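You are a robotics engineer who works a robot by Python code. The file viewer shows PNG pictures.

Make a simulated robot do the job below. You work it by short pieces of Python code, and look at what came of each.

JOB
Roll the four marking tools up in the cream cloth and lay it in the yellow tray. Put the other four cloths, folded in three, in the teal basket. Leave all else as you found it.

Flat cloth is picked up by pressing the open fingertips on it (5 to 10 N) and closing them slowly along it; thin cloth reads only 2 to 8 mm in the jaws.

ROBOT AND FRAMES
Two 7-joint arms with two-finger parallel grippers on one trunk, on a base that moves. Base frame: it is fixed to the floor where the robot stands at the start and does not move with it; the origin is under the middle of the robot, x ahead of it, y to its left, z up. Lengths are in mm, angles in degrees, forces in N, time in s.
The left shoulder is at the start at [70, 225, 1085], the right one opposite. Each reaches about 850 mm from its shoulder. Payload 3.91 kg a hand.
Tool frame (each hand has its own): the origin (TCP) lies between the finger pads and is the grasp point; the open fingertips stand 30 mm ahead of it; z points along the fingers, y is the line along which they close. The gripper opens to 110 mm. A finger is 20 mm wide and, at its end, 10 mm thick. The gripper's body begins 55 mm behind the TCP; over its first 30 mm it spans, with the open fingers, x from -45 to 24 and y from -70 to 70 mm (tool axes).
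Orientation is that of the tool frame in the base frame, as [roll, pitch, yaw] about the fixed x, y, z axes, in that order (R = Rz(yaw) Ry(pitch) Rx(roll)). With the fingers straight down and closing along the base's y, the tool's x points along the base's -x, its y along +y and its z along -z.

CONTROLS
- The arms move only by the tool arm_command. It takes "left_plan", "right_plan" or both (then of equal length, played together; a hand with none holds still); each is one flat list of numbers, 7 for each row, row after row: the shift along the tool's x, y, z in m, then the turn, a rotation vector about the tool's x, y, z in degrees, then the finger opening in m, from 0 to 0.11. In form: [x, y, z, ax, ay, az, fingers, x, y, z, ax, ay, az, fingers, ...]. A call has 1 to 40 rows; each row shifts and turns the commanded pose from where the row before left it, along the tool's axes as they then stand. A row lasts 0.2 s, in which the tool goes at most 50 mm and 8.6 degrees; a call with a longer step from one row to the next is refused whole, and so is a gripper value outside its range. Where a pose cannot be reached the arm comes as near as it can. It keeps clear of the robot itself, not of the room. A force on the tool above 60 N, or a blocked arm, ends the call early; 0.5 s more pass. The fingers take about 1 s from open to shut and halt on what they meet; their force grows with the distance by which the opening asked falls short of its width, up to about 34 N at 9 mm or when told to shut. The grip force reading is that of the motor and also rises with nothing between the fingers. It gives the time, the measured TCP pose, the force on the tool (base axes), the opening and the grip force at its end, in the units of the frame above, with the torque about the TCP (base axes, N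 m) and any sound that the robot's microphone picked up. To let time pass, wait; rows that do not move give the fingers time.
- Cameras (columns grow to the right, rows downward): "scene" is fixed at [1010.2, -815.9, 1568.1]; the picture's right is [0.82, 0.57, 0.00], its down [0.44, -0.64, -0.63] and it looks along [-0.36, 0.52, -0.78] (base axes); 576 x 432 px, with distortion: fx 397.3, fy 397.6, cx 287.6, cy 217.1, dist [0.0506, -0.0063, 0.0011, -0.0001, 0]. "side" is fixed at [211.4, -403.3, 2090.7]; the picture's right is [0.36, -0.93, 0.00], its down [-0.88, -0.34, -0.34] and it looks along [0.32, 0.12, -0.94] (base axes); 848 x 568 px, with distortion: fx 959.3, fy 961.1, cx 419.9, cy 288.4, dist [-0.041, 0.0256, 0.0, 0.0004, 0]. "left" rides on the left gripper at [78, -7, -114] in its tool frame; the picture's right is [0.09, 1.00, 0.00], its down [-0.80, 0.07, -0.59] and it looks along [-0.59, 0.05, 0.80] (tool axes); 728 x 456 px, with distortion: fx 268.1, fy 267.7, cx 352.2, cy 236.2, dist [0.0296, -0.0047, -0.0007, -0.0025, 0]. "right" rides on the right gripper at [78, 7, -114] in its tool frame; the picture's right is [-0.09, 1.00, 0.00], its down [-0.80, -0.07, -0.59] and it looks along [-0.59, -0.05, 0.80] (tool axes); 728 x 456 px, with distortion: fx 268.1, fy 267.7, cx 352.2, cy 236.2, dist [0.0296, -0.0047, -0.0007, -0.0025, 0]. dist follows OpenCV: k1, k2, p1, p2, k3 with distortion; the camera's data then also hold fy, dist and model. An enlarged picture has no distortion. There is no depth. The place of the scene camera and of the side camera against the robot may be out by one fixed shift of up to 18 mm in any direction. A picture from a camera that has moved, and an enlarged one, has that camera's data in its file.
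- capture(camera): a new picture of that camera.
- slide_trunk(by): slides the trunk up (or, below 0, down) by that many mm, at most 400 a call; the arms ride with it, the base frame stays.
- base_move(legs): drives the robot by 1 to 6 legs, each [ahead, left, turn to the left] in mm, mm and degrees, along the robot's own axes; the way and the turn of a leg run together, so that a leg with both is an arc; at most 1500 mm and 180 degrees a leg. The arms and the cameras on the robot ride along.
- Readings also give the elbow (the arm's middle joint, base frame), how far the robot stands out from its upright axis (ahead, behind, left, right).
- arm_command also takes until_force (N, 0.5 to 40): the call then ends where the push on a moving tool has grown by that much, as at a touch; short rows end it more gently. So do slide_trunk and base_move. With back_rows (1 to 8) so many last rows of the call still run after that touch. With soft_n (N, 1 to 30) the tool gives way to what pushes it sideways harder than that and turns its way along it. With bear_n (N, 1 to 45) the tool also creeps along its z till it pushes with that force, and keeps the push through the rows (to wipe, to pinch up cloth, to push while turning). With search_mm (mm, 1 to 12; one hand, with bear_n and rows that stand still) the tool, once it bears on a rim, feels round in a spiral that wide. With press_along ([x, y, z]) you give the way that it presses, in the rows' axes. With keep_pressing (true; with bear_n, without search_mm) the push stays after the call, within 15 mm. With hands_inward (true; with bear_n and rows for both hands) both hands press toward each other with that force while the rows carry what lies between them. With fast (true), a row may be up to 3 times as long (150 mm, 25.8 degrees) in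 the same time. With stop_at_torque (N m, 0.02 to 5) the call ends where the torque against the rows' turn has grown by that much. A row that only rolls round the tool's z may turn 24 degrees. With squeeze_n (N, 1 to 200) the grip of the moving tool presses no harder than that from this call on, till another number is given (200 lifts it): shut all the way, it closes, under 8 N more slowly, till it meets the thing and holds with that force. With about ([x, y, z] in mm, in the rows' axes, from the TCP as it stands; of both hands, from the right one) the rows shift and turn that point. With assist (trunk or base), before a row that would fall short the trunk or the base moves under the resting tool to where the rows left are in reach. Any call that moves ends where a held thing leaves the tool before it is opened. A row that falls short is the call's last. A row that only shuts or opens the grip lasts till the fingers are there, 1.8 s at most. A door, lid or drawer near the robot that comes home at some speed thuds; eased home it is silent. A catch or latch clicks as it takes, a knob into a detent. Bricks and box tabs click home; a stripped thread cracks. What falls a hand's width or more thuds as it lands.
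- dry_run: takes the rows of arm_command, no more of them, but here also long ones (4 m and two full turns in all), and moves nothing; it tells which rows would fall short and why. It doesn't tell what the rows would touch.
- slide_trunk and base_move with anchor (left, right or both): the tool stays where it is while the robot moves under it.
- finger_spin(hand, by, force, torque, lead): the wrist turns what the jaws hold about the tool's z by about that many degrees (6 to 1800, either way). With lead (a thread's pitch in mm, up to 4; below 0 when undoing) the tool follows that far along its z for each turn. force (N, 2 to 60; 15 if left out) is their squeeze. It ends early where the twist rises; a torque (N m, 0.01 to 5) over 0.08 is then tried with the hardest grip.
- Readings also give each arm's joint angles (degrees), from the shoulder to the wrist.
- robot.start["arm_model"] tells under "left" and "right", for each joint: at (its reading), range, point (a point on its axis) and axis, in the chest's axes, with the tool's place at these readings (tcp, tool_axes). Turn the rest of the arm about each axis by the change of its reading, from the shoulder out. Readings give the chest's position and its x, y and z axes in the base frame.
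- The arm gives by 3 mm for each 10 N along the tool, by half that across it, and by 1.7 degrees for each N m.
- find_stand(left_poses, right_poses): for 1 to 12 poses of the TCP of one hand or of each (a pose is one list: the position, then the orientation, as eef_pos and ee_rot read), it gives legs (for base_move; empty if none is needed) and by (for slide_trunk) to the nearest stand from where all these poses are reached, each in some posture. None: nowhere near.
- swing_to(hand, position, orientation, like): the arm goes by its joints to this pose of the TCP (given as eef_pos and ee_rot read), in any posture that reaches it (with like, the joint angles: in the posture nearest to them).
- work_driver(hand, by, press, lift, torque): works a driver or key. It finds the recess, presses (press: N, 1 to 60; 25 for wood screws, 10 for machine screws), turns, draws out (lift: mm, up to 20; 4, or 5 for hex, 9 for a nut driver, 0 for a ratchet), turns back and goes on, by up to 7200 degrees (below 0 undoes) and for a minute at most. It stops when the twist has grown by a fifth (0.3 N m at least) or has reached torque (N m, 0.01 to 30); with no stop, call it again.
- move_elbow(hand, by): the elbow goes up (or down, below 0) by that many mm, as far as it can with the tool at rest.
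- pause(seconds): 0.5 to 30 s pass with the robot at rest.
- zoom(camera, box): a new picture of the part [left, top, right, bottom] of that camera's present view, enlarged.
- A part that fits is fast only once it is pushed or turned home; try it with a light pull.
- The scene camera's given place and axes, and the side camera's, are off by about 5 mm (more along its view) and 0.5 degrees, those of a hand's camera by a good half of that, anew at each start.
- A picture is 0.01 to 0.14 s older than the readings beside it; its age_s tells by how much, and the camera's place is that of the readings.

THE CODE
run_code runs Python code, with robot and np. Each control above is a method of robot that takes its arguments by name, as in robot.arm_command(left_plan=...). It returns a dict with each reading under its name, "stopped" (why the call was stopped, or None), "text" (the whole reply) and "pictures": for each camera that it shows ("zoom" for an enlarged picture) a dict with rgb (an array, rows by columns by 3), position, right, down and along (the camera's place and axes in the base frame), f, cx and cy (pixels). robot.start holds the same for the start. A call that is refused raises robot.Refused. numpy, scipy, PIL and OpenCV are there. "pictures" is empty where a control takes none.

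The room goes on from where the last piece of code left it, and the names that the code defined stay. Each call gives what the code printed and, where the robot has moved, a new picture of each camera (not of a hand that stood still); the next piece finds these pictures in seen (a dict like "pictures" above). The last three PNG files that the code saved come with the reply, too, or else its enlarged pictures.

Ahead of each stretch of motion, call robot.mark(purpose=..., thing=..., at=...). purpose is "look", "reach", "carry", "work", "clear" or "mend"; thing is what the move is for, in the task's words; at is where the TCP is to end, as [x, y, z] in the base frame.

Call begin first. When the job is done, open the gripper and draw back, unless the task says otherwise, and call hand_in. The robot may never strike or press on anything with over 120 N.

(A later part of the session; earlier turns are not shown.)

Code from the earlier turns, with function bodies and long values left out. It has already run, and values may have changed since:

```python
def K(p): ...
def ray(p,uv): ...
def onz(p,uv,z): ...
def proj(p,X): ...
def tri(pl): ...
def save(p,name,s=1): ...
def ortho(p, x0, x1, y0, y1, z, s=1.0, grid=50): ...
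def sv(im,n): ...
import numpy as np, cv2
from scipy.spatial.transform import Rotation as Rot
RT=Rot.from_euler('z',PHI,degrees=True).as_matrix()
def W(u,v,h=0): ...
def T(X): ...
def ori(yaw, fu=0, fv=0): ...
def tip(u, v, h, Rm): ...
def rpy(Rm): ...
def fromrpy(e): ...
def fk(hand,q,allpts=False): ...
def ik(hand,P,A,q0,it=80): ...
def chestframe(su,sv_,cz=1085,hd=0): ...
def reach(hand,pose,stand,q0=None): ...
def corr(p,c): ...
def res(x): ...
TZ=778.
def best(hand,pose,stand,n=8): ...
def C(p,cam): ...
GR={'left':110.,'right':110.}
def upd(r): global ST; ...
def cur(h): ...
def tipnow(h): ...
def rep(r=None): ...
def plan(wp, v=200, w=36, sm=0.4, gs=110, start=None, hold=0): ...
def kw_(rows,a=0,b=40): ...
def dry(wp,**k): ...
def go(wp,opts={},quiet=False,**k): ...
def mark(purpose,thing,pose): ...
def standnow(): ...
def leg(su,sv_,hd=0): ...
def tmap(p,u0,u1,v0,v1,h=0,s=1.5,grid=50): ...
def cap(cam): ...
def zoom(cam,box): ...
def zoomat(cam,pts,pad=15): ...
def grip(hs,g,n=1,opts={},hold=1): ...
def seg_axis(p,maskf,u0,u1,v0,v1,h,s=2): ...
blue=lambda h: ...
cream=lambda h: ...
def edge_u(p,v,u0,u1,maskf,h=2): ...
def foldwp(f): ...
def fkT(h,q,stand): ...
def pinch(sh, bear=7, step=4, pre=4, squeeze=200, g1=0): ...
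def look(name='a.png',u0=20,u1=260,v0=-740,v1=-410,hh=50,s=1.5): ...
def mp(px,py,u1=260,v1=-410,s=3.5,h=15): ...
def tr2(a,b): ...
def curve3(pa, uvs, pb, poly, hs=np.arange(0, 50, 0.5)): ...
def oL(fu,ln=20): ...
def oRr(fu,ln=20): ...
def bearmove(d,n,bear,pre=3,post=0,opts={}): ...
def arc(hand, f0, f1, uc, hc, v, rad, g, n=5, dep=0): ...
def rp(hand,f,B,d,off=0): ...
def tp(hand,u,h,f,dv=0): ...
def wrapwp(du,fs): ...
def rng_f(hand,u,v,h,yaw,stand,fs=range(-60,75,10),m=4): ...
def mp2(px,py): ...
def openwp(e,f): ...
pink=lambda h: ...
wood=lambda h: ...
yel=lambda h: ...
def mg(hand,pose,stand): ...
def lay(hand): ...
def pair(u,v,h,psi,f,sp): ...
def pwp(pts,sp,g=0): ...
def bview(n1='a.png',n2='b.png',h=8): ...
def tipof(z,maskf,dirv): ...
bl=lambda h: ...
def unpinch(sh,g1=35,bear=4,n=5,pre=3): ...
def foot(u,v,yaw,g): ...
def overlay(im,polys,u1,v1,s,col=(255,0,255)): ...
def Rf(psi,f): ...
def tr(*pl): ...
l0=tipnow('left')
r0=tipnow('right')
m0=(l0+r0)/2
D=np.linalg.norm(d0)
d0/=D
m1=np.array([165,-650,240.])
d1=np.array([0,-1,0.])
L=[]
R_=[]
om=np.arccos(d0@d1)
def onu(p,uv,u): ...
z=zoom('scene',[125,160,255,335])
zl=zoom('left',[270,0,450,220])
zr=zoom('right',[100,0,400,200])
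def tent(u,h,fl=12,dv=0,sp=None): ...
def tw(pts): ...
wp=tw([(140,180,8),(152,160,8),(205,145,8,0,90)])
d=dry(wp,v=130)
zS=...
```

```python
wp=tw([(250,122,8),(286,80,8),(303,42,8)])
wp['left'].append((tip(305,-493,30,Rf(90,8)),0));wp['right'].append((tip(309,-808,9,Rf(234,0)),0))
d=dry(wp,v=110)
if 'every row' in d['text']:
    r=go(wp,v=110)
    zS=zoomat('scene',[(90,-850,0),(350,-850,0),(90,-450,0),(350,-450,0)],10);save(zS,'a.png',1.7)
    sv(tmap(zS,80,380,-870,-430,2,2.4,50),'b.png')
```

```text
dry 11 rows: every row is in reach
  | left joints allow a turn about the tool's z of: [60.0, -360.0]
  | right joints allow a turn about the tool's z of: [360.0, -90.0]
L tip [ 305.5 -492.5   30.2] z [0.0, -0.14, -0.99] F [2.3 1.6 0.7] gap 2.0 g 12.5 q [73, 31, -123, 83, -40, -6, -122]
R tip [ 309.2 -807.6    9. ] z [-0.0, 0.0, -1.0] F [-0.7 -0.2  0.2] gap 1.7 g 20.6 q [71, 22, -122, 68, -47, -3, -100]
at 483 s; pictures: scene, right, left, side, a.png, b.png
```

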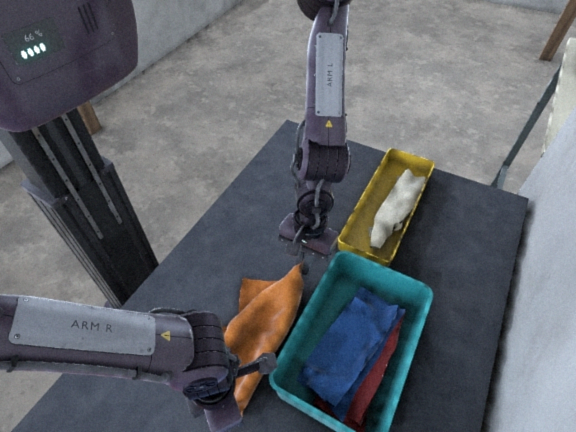

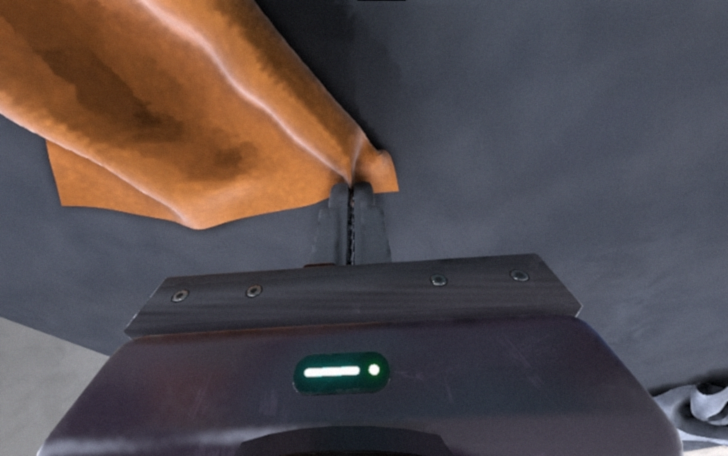

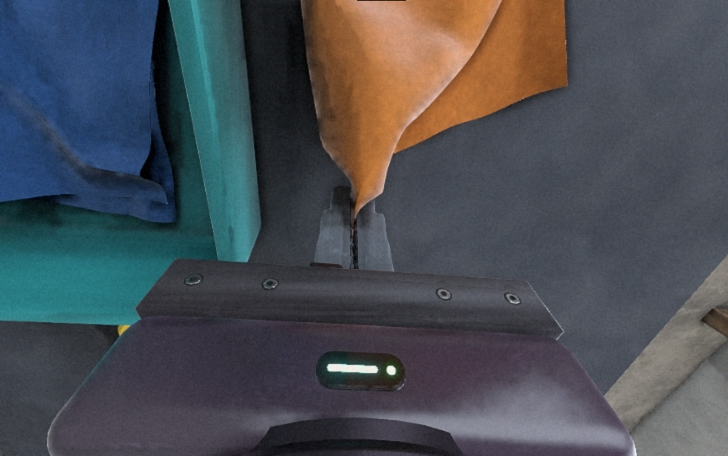

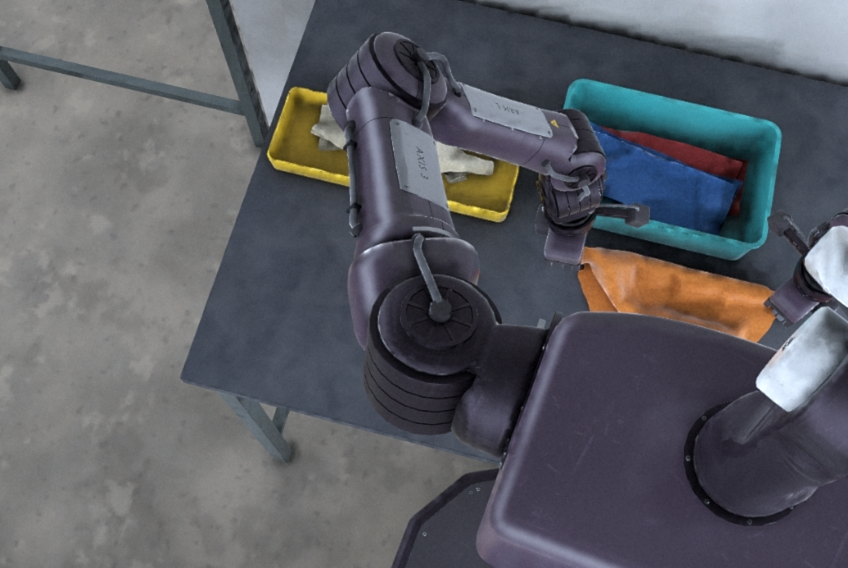

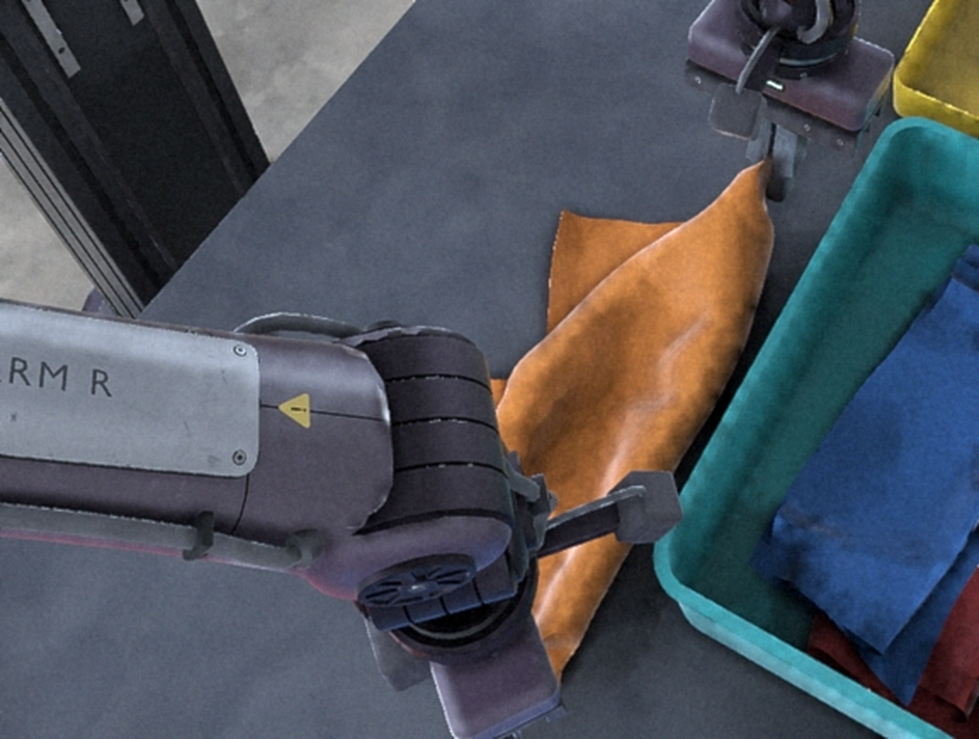

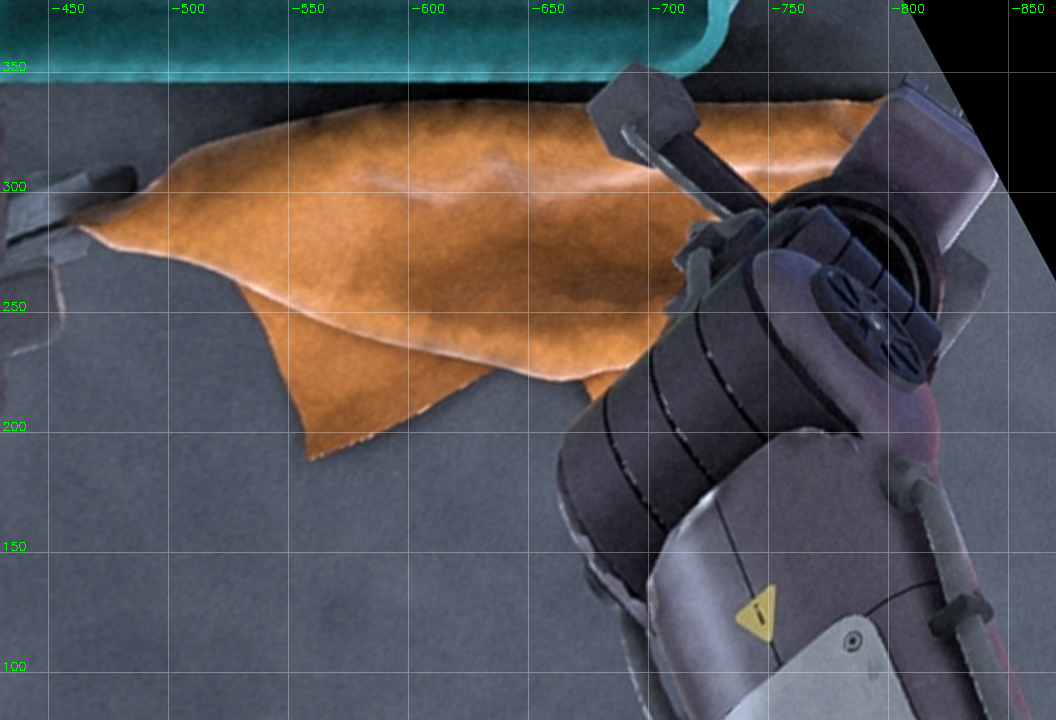

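```python
pR=cap('right');zr=zoom('right',[0,80,260,260]);save(zr,'a.png',1.5)
sv(tmap(pR,160,360,-860,-640,2,4,20),'b.png')
print(T(onz(pR,[[62,206],[46,140],[150,214],[200,228],[320,204],[398,191]],TZ+2)))
```

```text
[[ 171.7 -695.2    2. ]
 [ 211.3 -676.6    2. ]
 [ 205.6 -732.6    2. ]
 [ 219.  -758.9    2. ]
 [ 291.9 -798.7    2. ]
 [ 334.2 -824.     2. ]]
at 483 s; pictures: a.png, b.png
```

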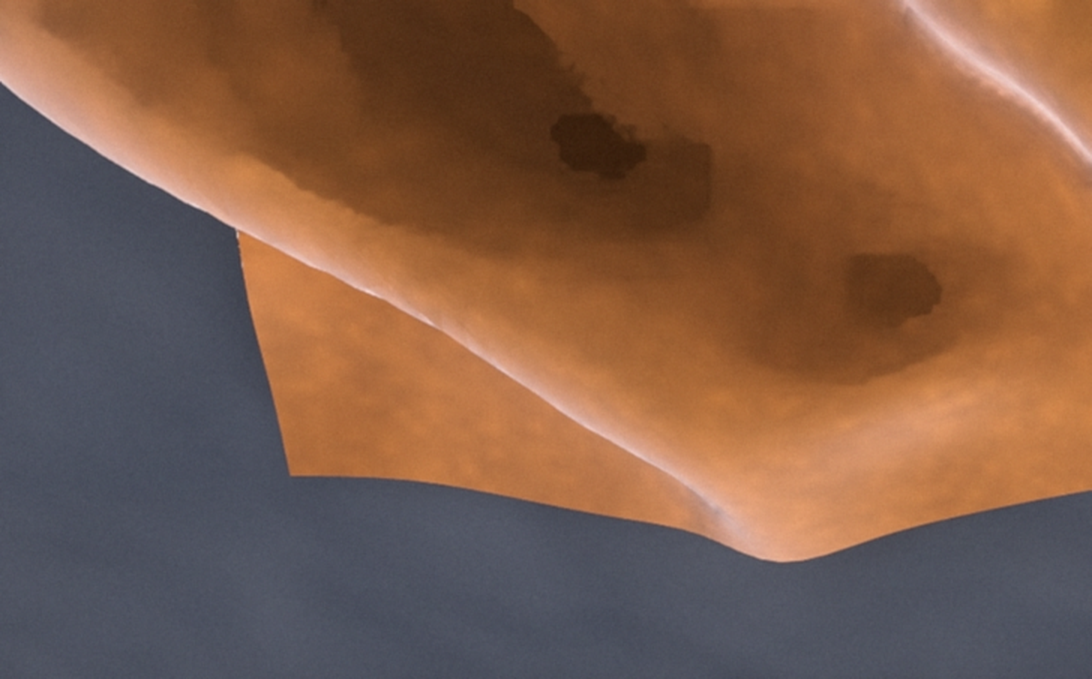

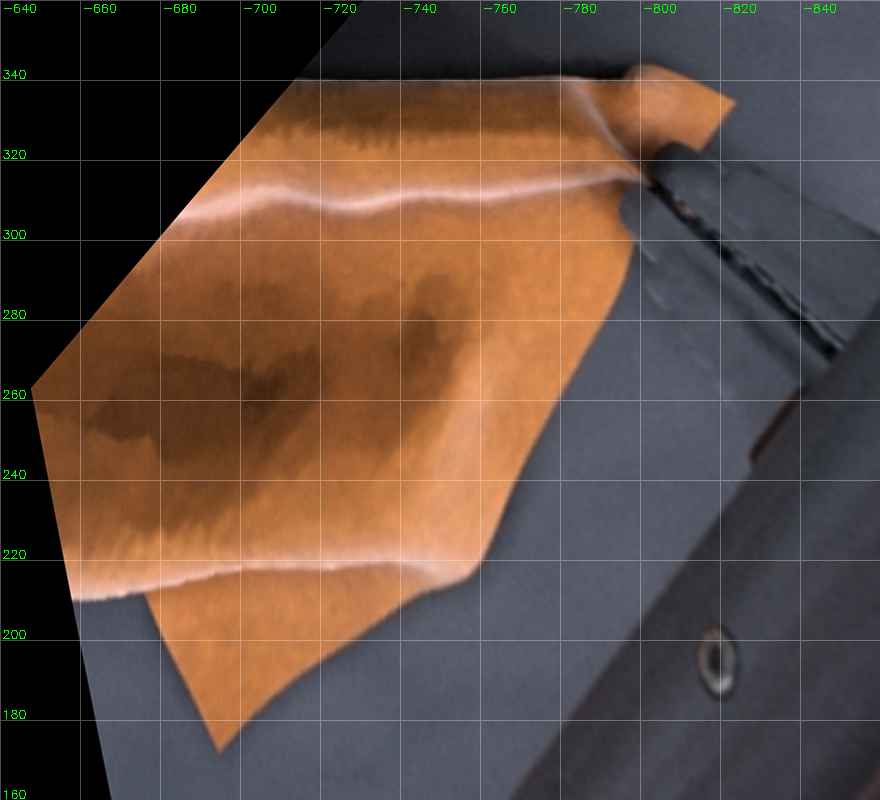

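```python
mark('reach','orange cloth (second corner)',tip(198,-716,35,ori(228)))
r=upd(robot.arm_command(left_plan=[0,0,0,0,0,0,0.03]));GR['left']=30
wp={'left':[(tip(290,-490,85,Rf(105,5)),46),(tip(225,-600,120,Rf(195,0)),47),(tip(192,-700,70,ori(226)),47),(tip(196,-712,38,ori(228)),47,80)],
    'right':[(tip(309,-808,9,ori(234)),0),(tip(321,-822,8,ori(232)),0),(tip(321,-822,8,ori(232)),0),(tip(321,-822,8,ori(232)),0)]}
d=dry(wp,v=200,w=40)
if 'every row' in d['text']:
    r=go(wp,v=200,w=40)
    pL=cap('left');pR=cap('right')
    sv(np.hstack([tmap(pL,150,350,-840,-640,2,3,20),tmap(pR,150,350,-840,-640,2,3,20)]),'a.png')
```

```text
dry 22 rows: every row is in reach
  | left joints allow a turn about the tool's z of: [170.0, -260.0]
  | right joints allow a turn about the tool's z of: [360.0, -80.0]
L tip [ 196.6 -711.9   38.5] z [0.0, -0.0, -1.0] F [1.2 2.7 1.4] gap 45.8 g 0.2 q [55, -4, -100, 66, -67, -29, 31]
R tip [ 320.8 -822.4    7.2] z [0.01, -0.0, -1.0] F [-0.6  1.2 -1.3] gap 1.7 g 20.4 q [70, 22, -122, 65, -46, -2, -101]
at 489 s; pictures: scene, right, left, side, a.png
```

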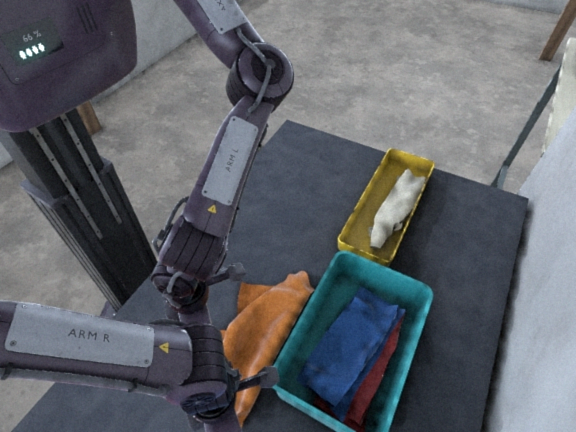

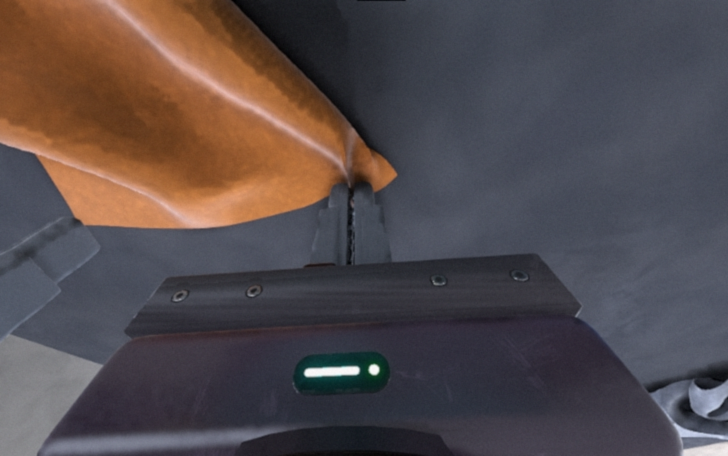

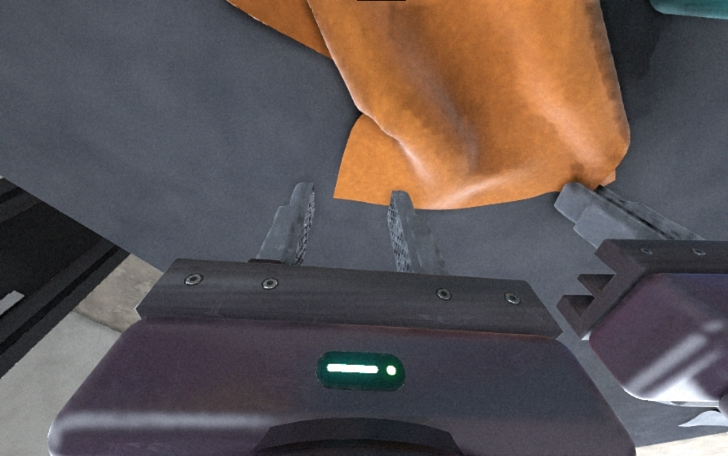

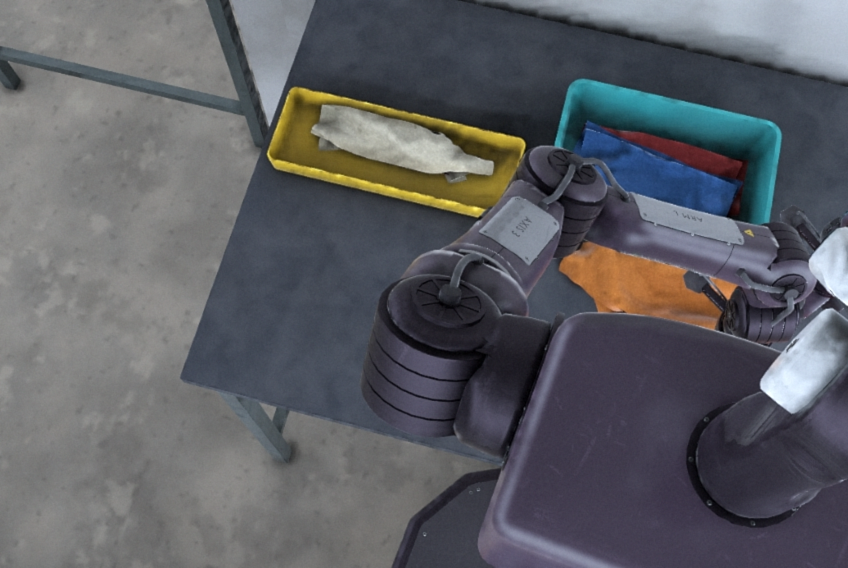

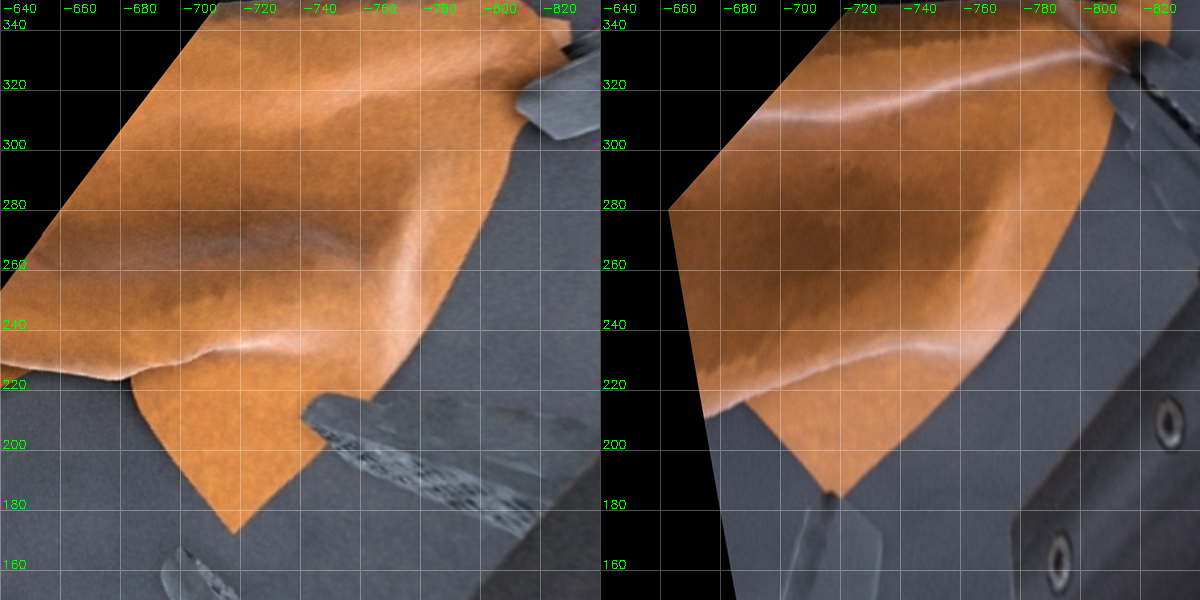

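```python
wp={'left':[(tip(197.5,-736,16,ori(225)),47),(tip(198,-738,6,ori(224)),47,50)],'right':[(tip(321,-822,8,ori(231,-9.5,7.4)),0),(tip(321,-822,8,ori(231,-9.5,7.4)),0)]}
d=dry(wp,v=70)
if 'every row' in d['text']:
    mark('reach','orange cloth (second corner)',wp['left'][-1][0])
    r=go(wp,v=70,quiet=True)
    r=pinch({'left':(7,-7.2)},bear=6,step=6.7,pre=3)
    print(np.linalg.norm(tipnow('left')-tipnow('right')))
    save(cap('left'),'a.png',1.4)
```

```text
dry 6 rows: every row is in reach
  | left joints allow a turn about the tool's z of: [40.0, -130.0]
L tip [ 204.8 -745.2    3.1] z [-0.0, 0.0, -1.0] F [3.1 3.9 4.7] gap 1.7 g 28.7 q [52, -14, -104, 46, -61, -24, 19]
R tip [ 320.9 -822.     7.6] z [-0.17, 0.12, -0.98] F [-1.2  1.3  0.2] gap 1.7 g 20.3 q [68, 17, -122, 48, -51, 18, -108]
139.2812565802131
at 493 s; pictures: scene, right, left, side, a.png
```

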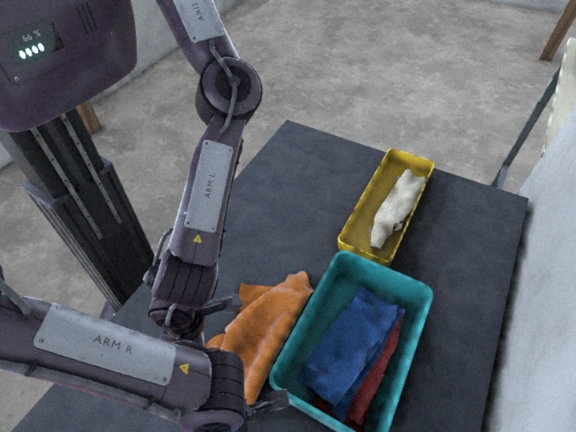

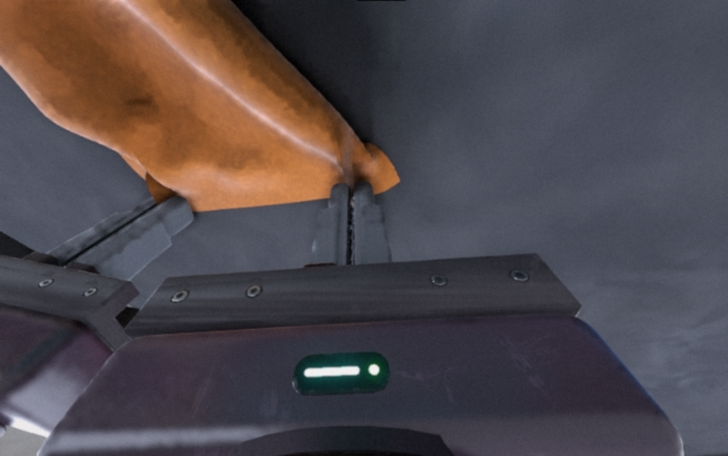

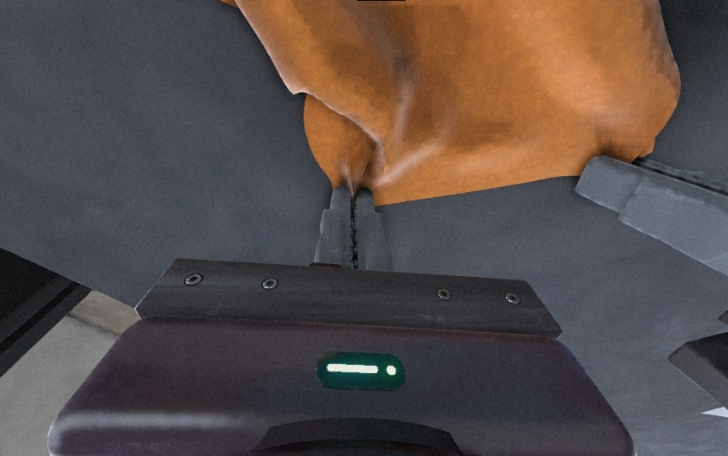

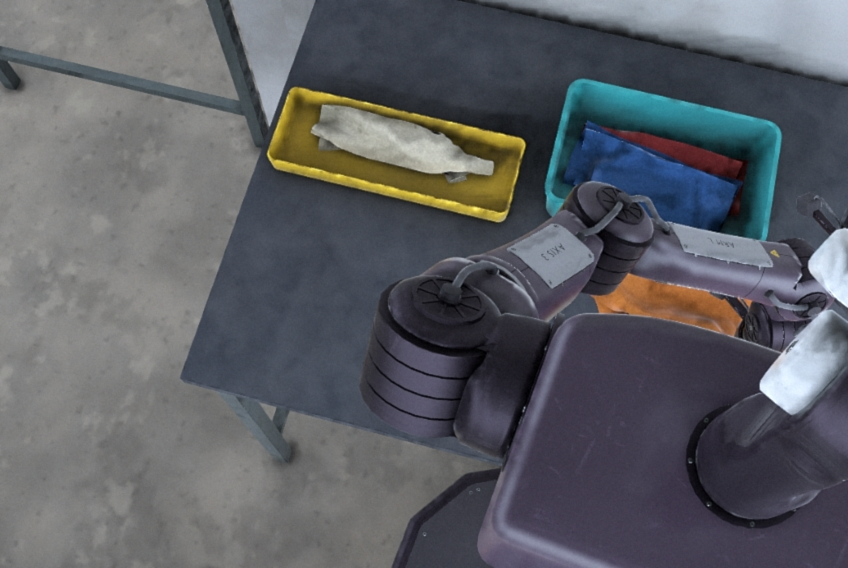

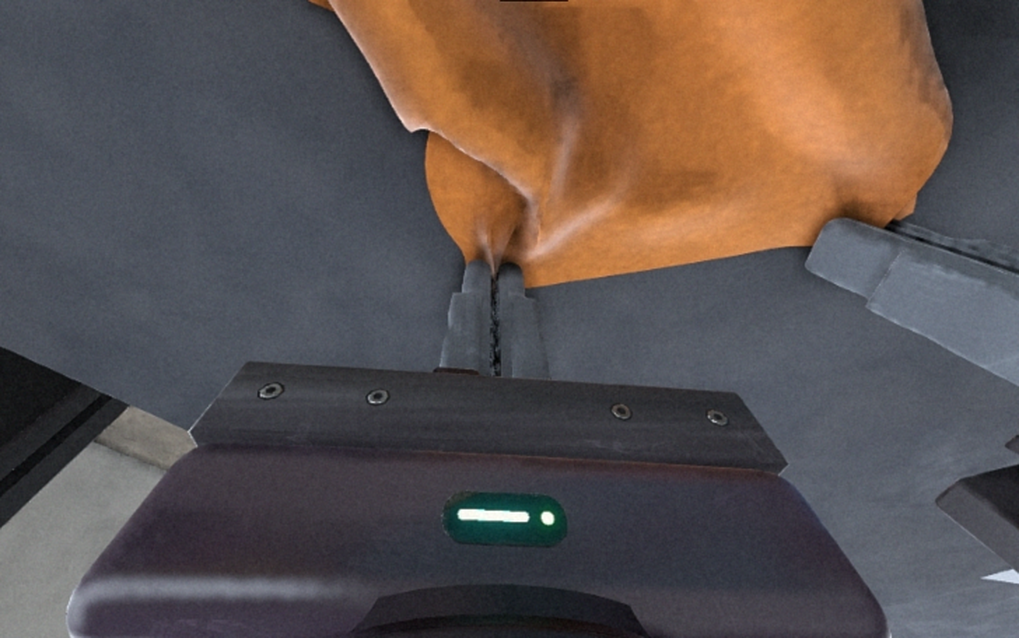

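```python
ROLL=6
def pair(u,v,h,psi,f,sp):
    a=np.radians(psi-90);d=np.array([np.cos(a),np.sin(a)])*sp/2;Rm=Rf(psi,f)
    out=[]
    for s in(1,-1):
        # lean the top of each hand outward
        for sg in(1,-1):
            Rr=Rm@Rot.from_rotvec([np.radians(ROLL*sg),0,0]).as_matrix()
            if ((Rr[:,2]-Rm[:,2])@RT)[:2]@(s*d)<=0:break
        out.append(tip(u+s*d[0],v+s*d[1],h,Rr))
    return tuple(out)
SP=139
print(standnow())
cz=standnow()[2];st=(-144,-591,cz,-6)
for p in[(245,-760,60,230,3),(240,-680,230,205,14),(290,-600,360,182,22),(500,-587,330,180,25),(374,-587,190,180,12),(490,-587,90,180,12),(420,-587,40,180,2)]:
    a,b=pair(*p,SP);print(p,mg('left',a,st),mg('right',b,st))
wp=pwp([(255,-775,45,233,2,110),(238,-710,170,214,10),(255,-630,310,190,18),(300,-592,365,180,22)],SP)
d=dry(wp,v=200)
if 'every row' in d['text']:
    mark('carry','orange cloth',wp['right'][-1][0])
    r=go(wp,v=200)
    zS=zoomat('scene',[(250,-740,80),(350,-740,80),(250,-440,80),(350,-440,80),(300,-720,400),(300,-460,400)],10);save(zS,'a.png',1.7)
```

```text
(array([-144.2, -590.9]), -5.949999999999999, 1384.8)
(245, -760, 60, 230, 3) 19 22
(240, -680, 230, 205, 14) 6 28
(290, -600, 360, 182, 22) 9 14
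(500, -587, 330, 180, 25) 24 26
(374, -587, 190, 180, 12) 27 27
(490, -587, 90, 180, 12) 32 8
(420, -587, 40, 180, 2) 31 8
dry 15 rows: every row is in reach
  | left joints allow a turn about the tool's z of: [180.0, -170.0]
  | right joints allow a turn about the tool's z of: [180.0, -180.0]
L tip [ 299.9 -521.2  361.6] z [0.37, -0.11, -0.92] F [ 0.9  3.9 -0.9] gap 1.7 g 28.2 q [117, 41, -111, 131, -70, -10, 3]
R tip [ 300.9 -661.3  366.2] z [0.37, 0.11, -0.92] F [ 1.  -0.4  0.5] gap 1.7 g 19.6 q [107, 28, -101, 120, -72, -9, -6]
at 498 s; pictures: scene, right, left, side, a.png
```

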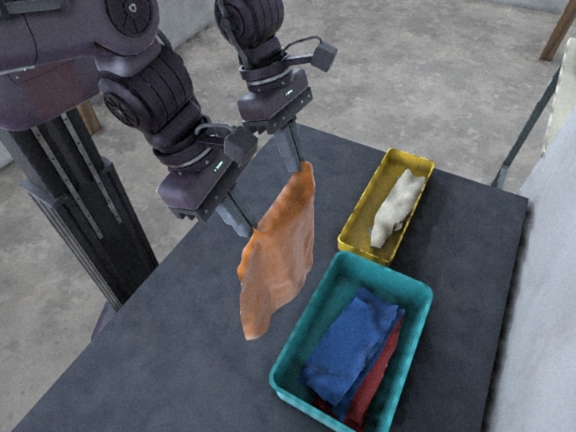

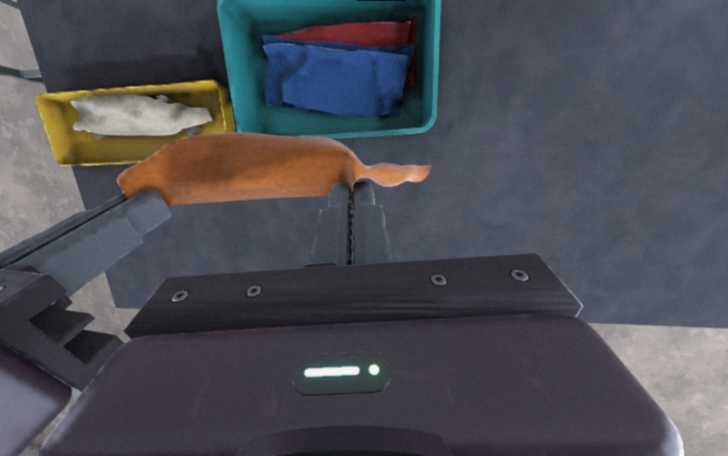

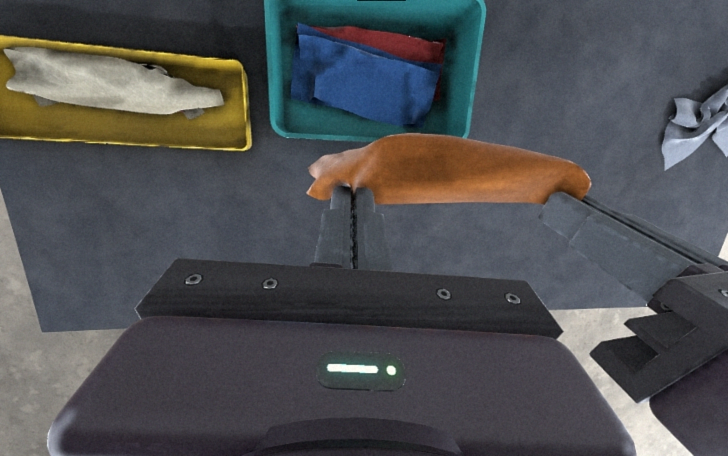

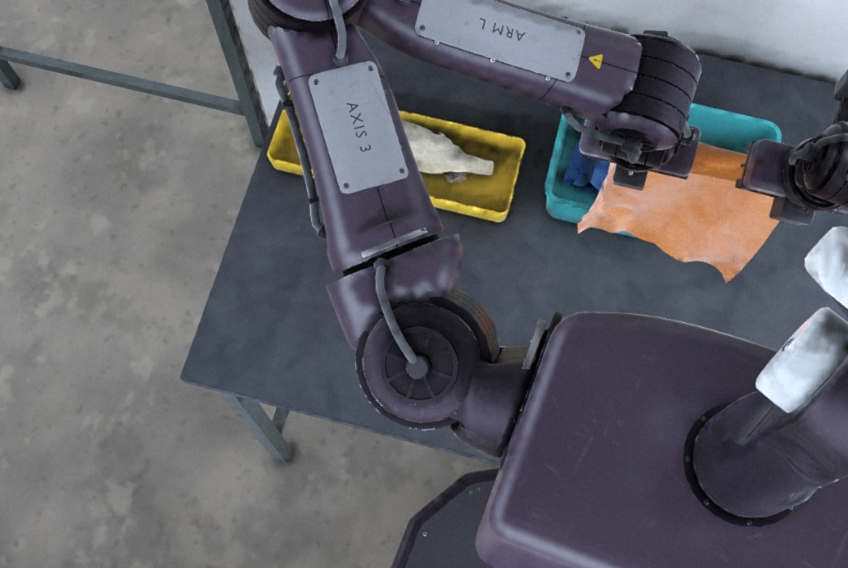

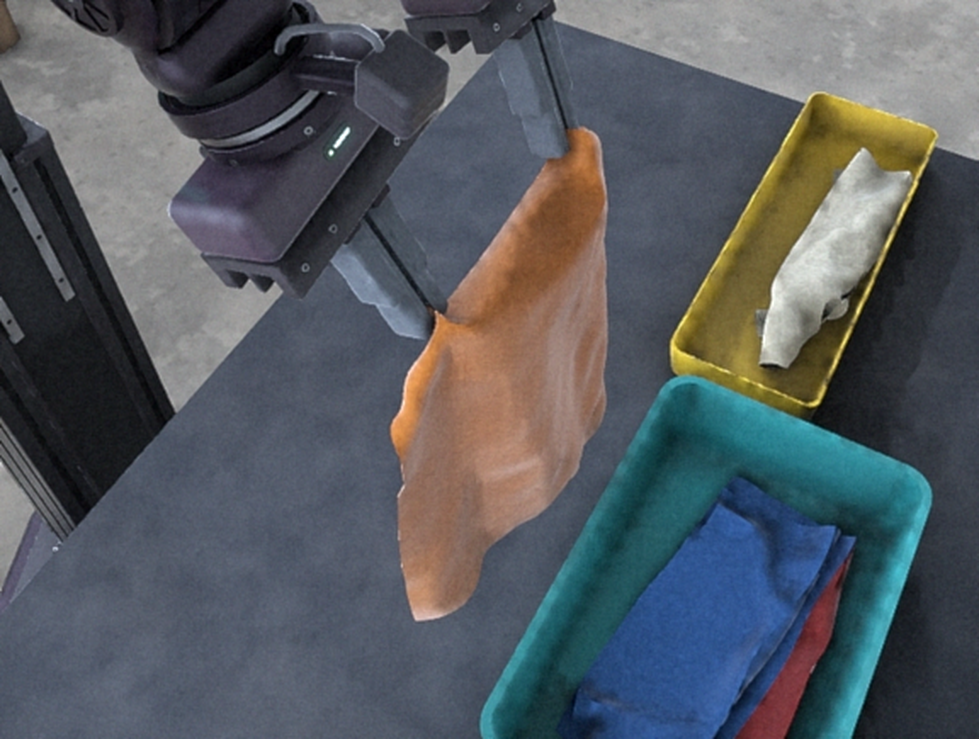

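```python
zD=zoom('side',[560,130,800,300]);save(zD,'a.png',1.2)
pL=cap('left');pR=cap('right');pS=cap('scene')
zl=zoom('left',[255,0,495,145]);zr=zoom('right',[210,0,450,145]);zs2=zoom('scene',[260,240,440,432])
sv(np.hstack([tmap(zl,360,580,-760,-430,22,2,50),tmap(zr,360,580,-760,-430,22,2,50)]),'b.png')
sv(tmap(zs2,360,580,-760,-430,22,2,50),'c.png')
pD=cap('side')
print(tr((pD,[727,282]),(zS,[415/1.7,619/1.7])),tr((pD,[578,232]),(zS,[604/1.7,415/1.7])),tr((pD,[690,262]),(zS,[487/1.7,550/1.7])))
```

```text
(array([ 297.7, -704.8,   94.7]), [0.6, 0.6]) (array([ 330.2, -493.7,   69.9]), [1.0, 1.0]) (array([ 313.7, -646.7,  100.6]), [3.7, 3.7])
at 499 s; pictures: a.png, b.png, c.png
```

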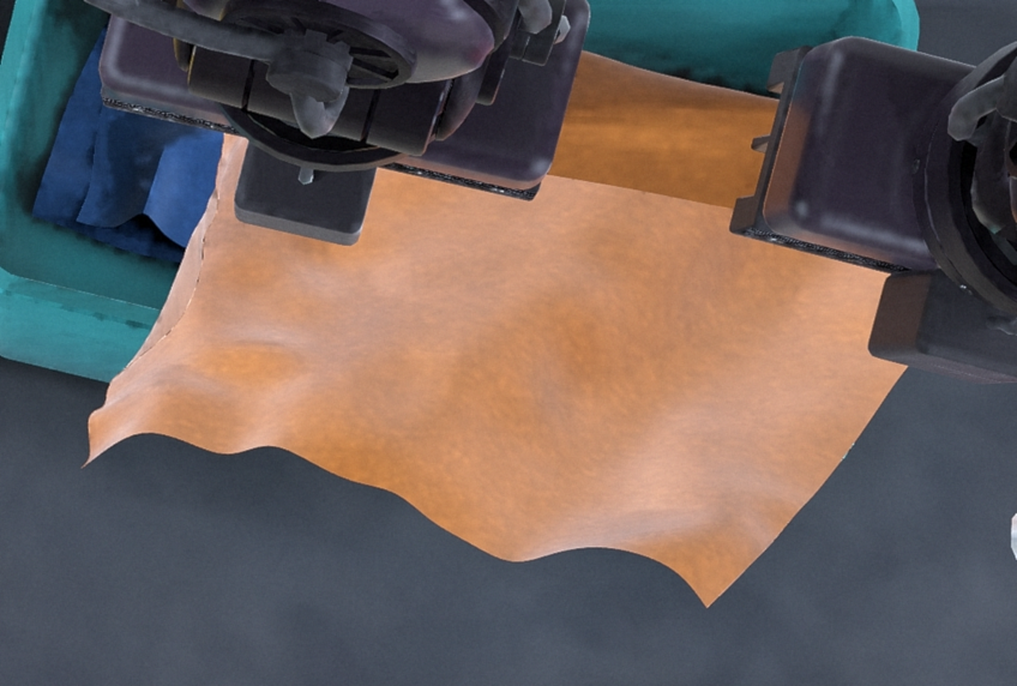

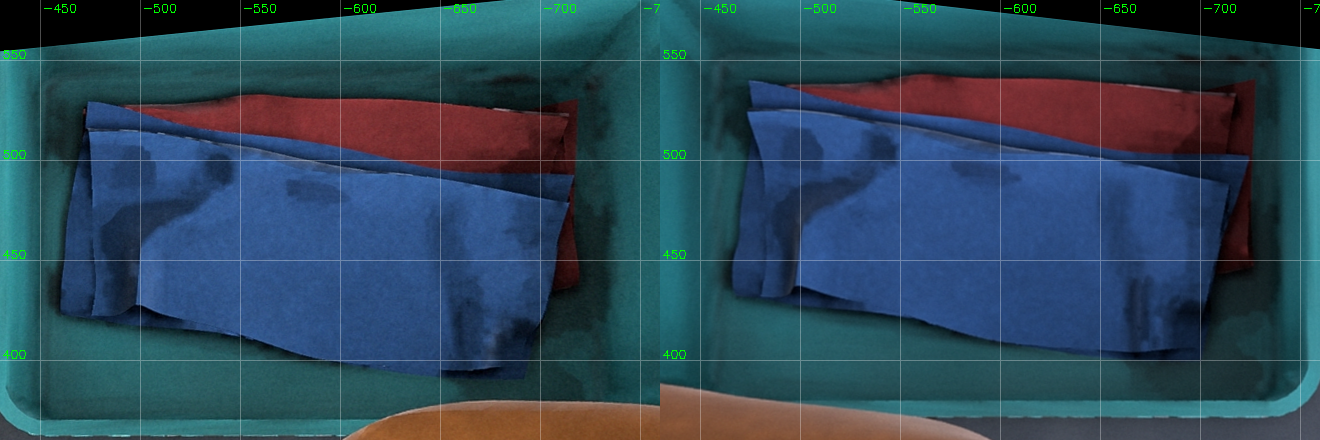

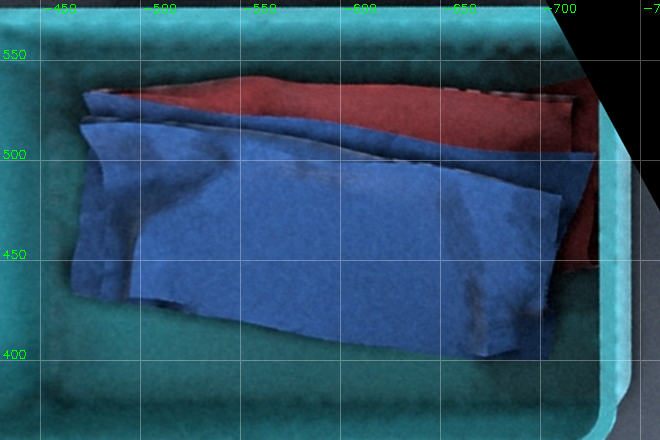

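```python
zS2=zoom('scene',[225,215,300,345]);zR2=zoom('right',[335,140,445,205]);zL2=zoom('left',[290,130,400,210]);zS3=zoom('scene',[270,155,335,300])
save(zS2,'a.png',2);sv(np.vstack([zR2['rgb'],zL2['rgb']]),'b.png');save(zS3,'c.png',2)
```

```text
at 499 s; pictures: a.png, b.png, c.png
```

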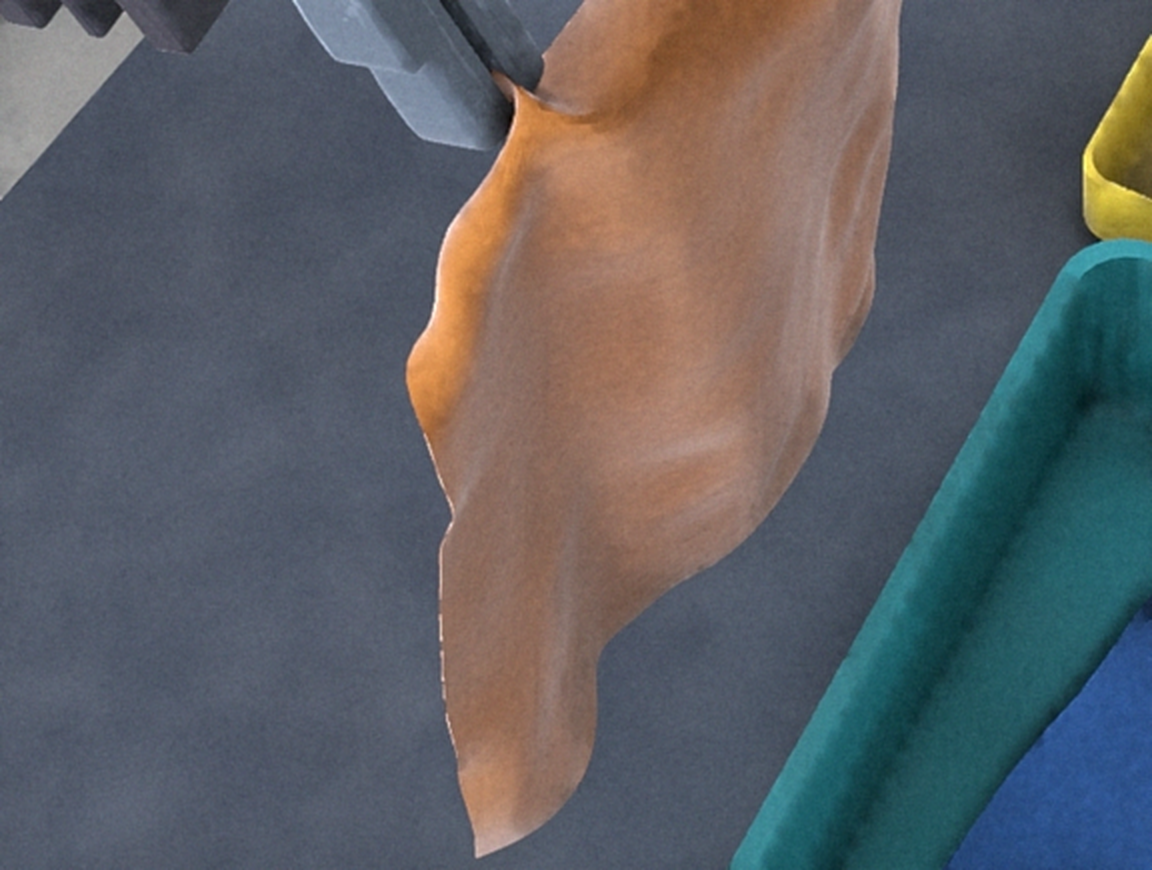

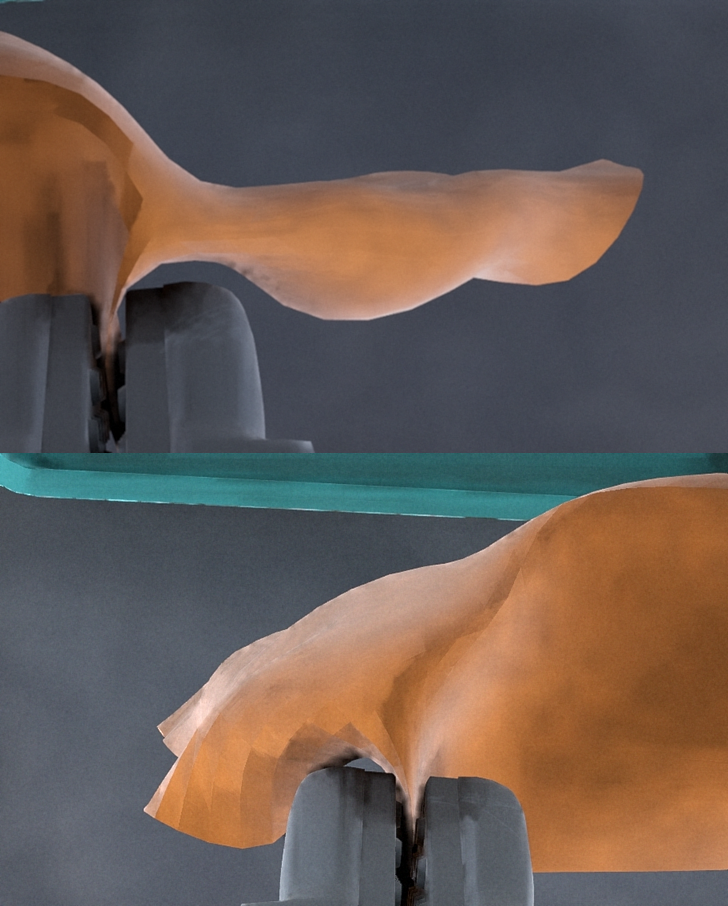

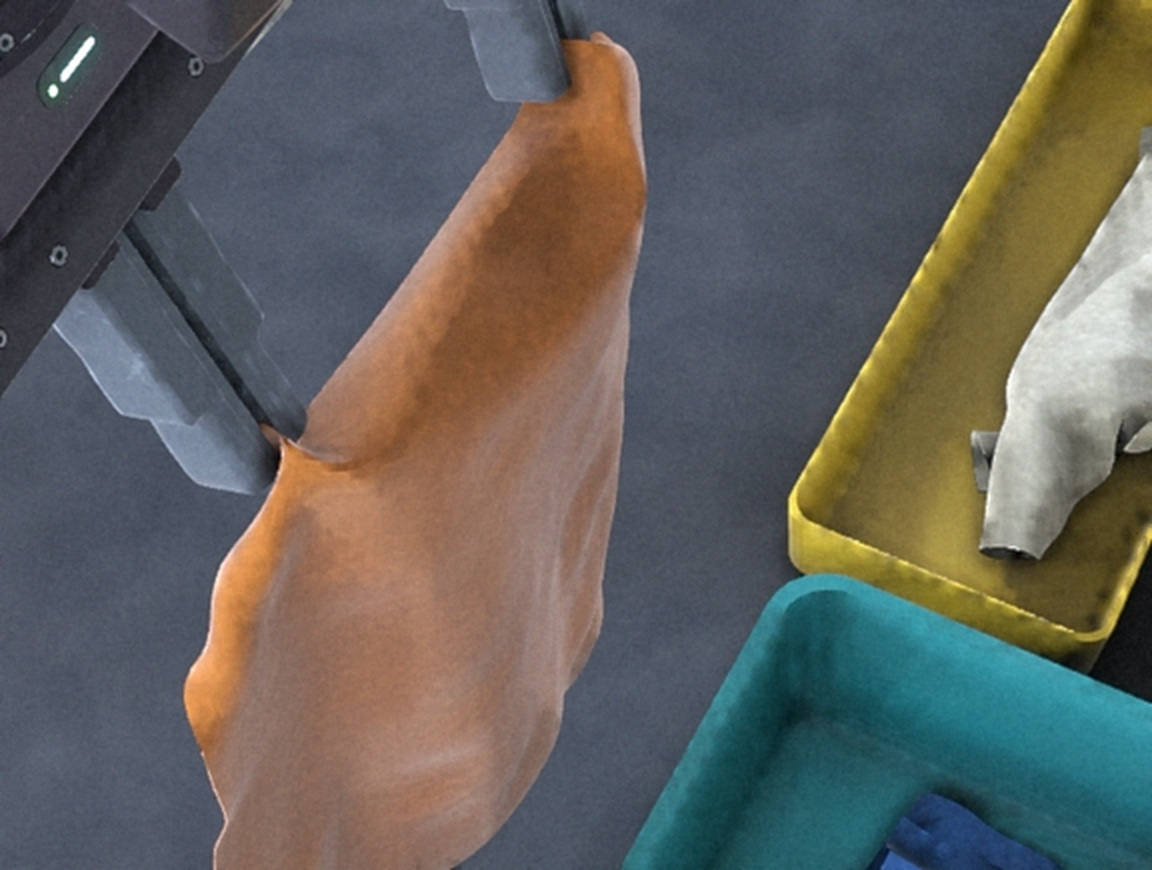

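```python
print('O3',tr((zD,[83/1.2,467/1.2]),(zL2,[158,274])),tr((zD,[83/1.2,467/1.2]),(zS3,[600/2,630/2])))
print('O2',tr((zS3,[597/2,33/2]),(zL2,[143,357])))
print('O4',tr((zD,[707/1.2,607/1.2]),(zS2,[477/2,857/2])))
print('valley',tr((zD,[600/1.2,547/1.2]),(zS2,[595/2,760/2])),tr((zD,[517/1.2,561/1.2]),(zS2,[610/2,635/2])))
print('bulge',tr((zD,[660/1.2,75/1.2]),(pR,[215,135])))
print('red/blue corners')
for a,b in [((90,130),(748-660,112)),((569,203),(1229-660,184)),((93,315),(763-660,297)),((494,370),(1165-660,355))]:
    Pa=W(580-a[1]/2,-430-a[0]/2,22);Pb=W(580-b[1]/2,-430-b[0]/2,22)
    print(tr((zl,proj(zl,[Pa])[0]),(zr,proj(zr,[Pb])[0])))
```

```text
O3 (array([ 297.3, -491.4,   95. ]), [1.7, 1.7]) (array([ 310.3, -492.5,   70.6]), [3.1, 3.1])
O2 (array([ 301.4, -493.4,  355.5]), [0.7, 0.7])
O4 (array([ 303.4, -708.7,   89.5]), [0.1, 0.1])
valley (array([ 316.7, -670. ,   88.1]), [0.4, 0.4]) (array([ 302.4, -640.5,   95.5]), [2.4, 2.4])
bulge (array([ 332.8, -599.3,  382.5]), [10.2, 10.2])
red/blue corners
(array([ 518.9, -475.1,   23.2]), [4.2, 4.2])
(array([ 482.5, -714.2,   24.2]), [4.5, 4.5])
(array([ 430. , -475.9,    7.5]), [4.4, 4.4])
(array([ 401. , -682.4,    7.4]), [3.7, 3.7])
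at 499 s; pictures: none, as the robot has not moved
```

```python
VC=-584
wp=pwp([(400,-588,385,179,23),(495,VC,365,178,24),(514,VC,325,178,24,110),(515,VC,296,178,22,60),(484,VC,276,178,20,80),(387,VC,203,178,12,110)],SP)
d=dry(wp,v=170)
if 'every row' in d['text']:
    mark('work','orange cloth (fold in three into the teal basket)',wp['right'][-1][0])
    r=go(wp,v=170)
    bview(h=22)
```

```text
dry 20 rows: every row is in reach
  | left joints allow a turn about the tool's z of: [160.0, -210.0]
  | right joints allow a turn about the tool's z of: [220.0, -170.0]
L tip [ 389.4 -515.   203.5] z [0.21, -0.12, -0.97] F [ 3.   3.2 -0.7] gap 1.7 g 28.4 q [96, 34, -121, 98, -52, -7, -24]
R tip [ 385.6 -655.3  203.5] z [0.21, 0.09, -0.97] F [-0.1  0.5  0. ] gap 1.7 g 20.0 q [89, 15, -111, 84, -58, -7, -26]
at 504 s; pictures: scene, right, left, side, b.png, a.png
```

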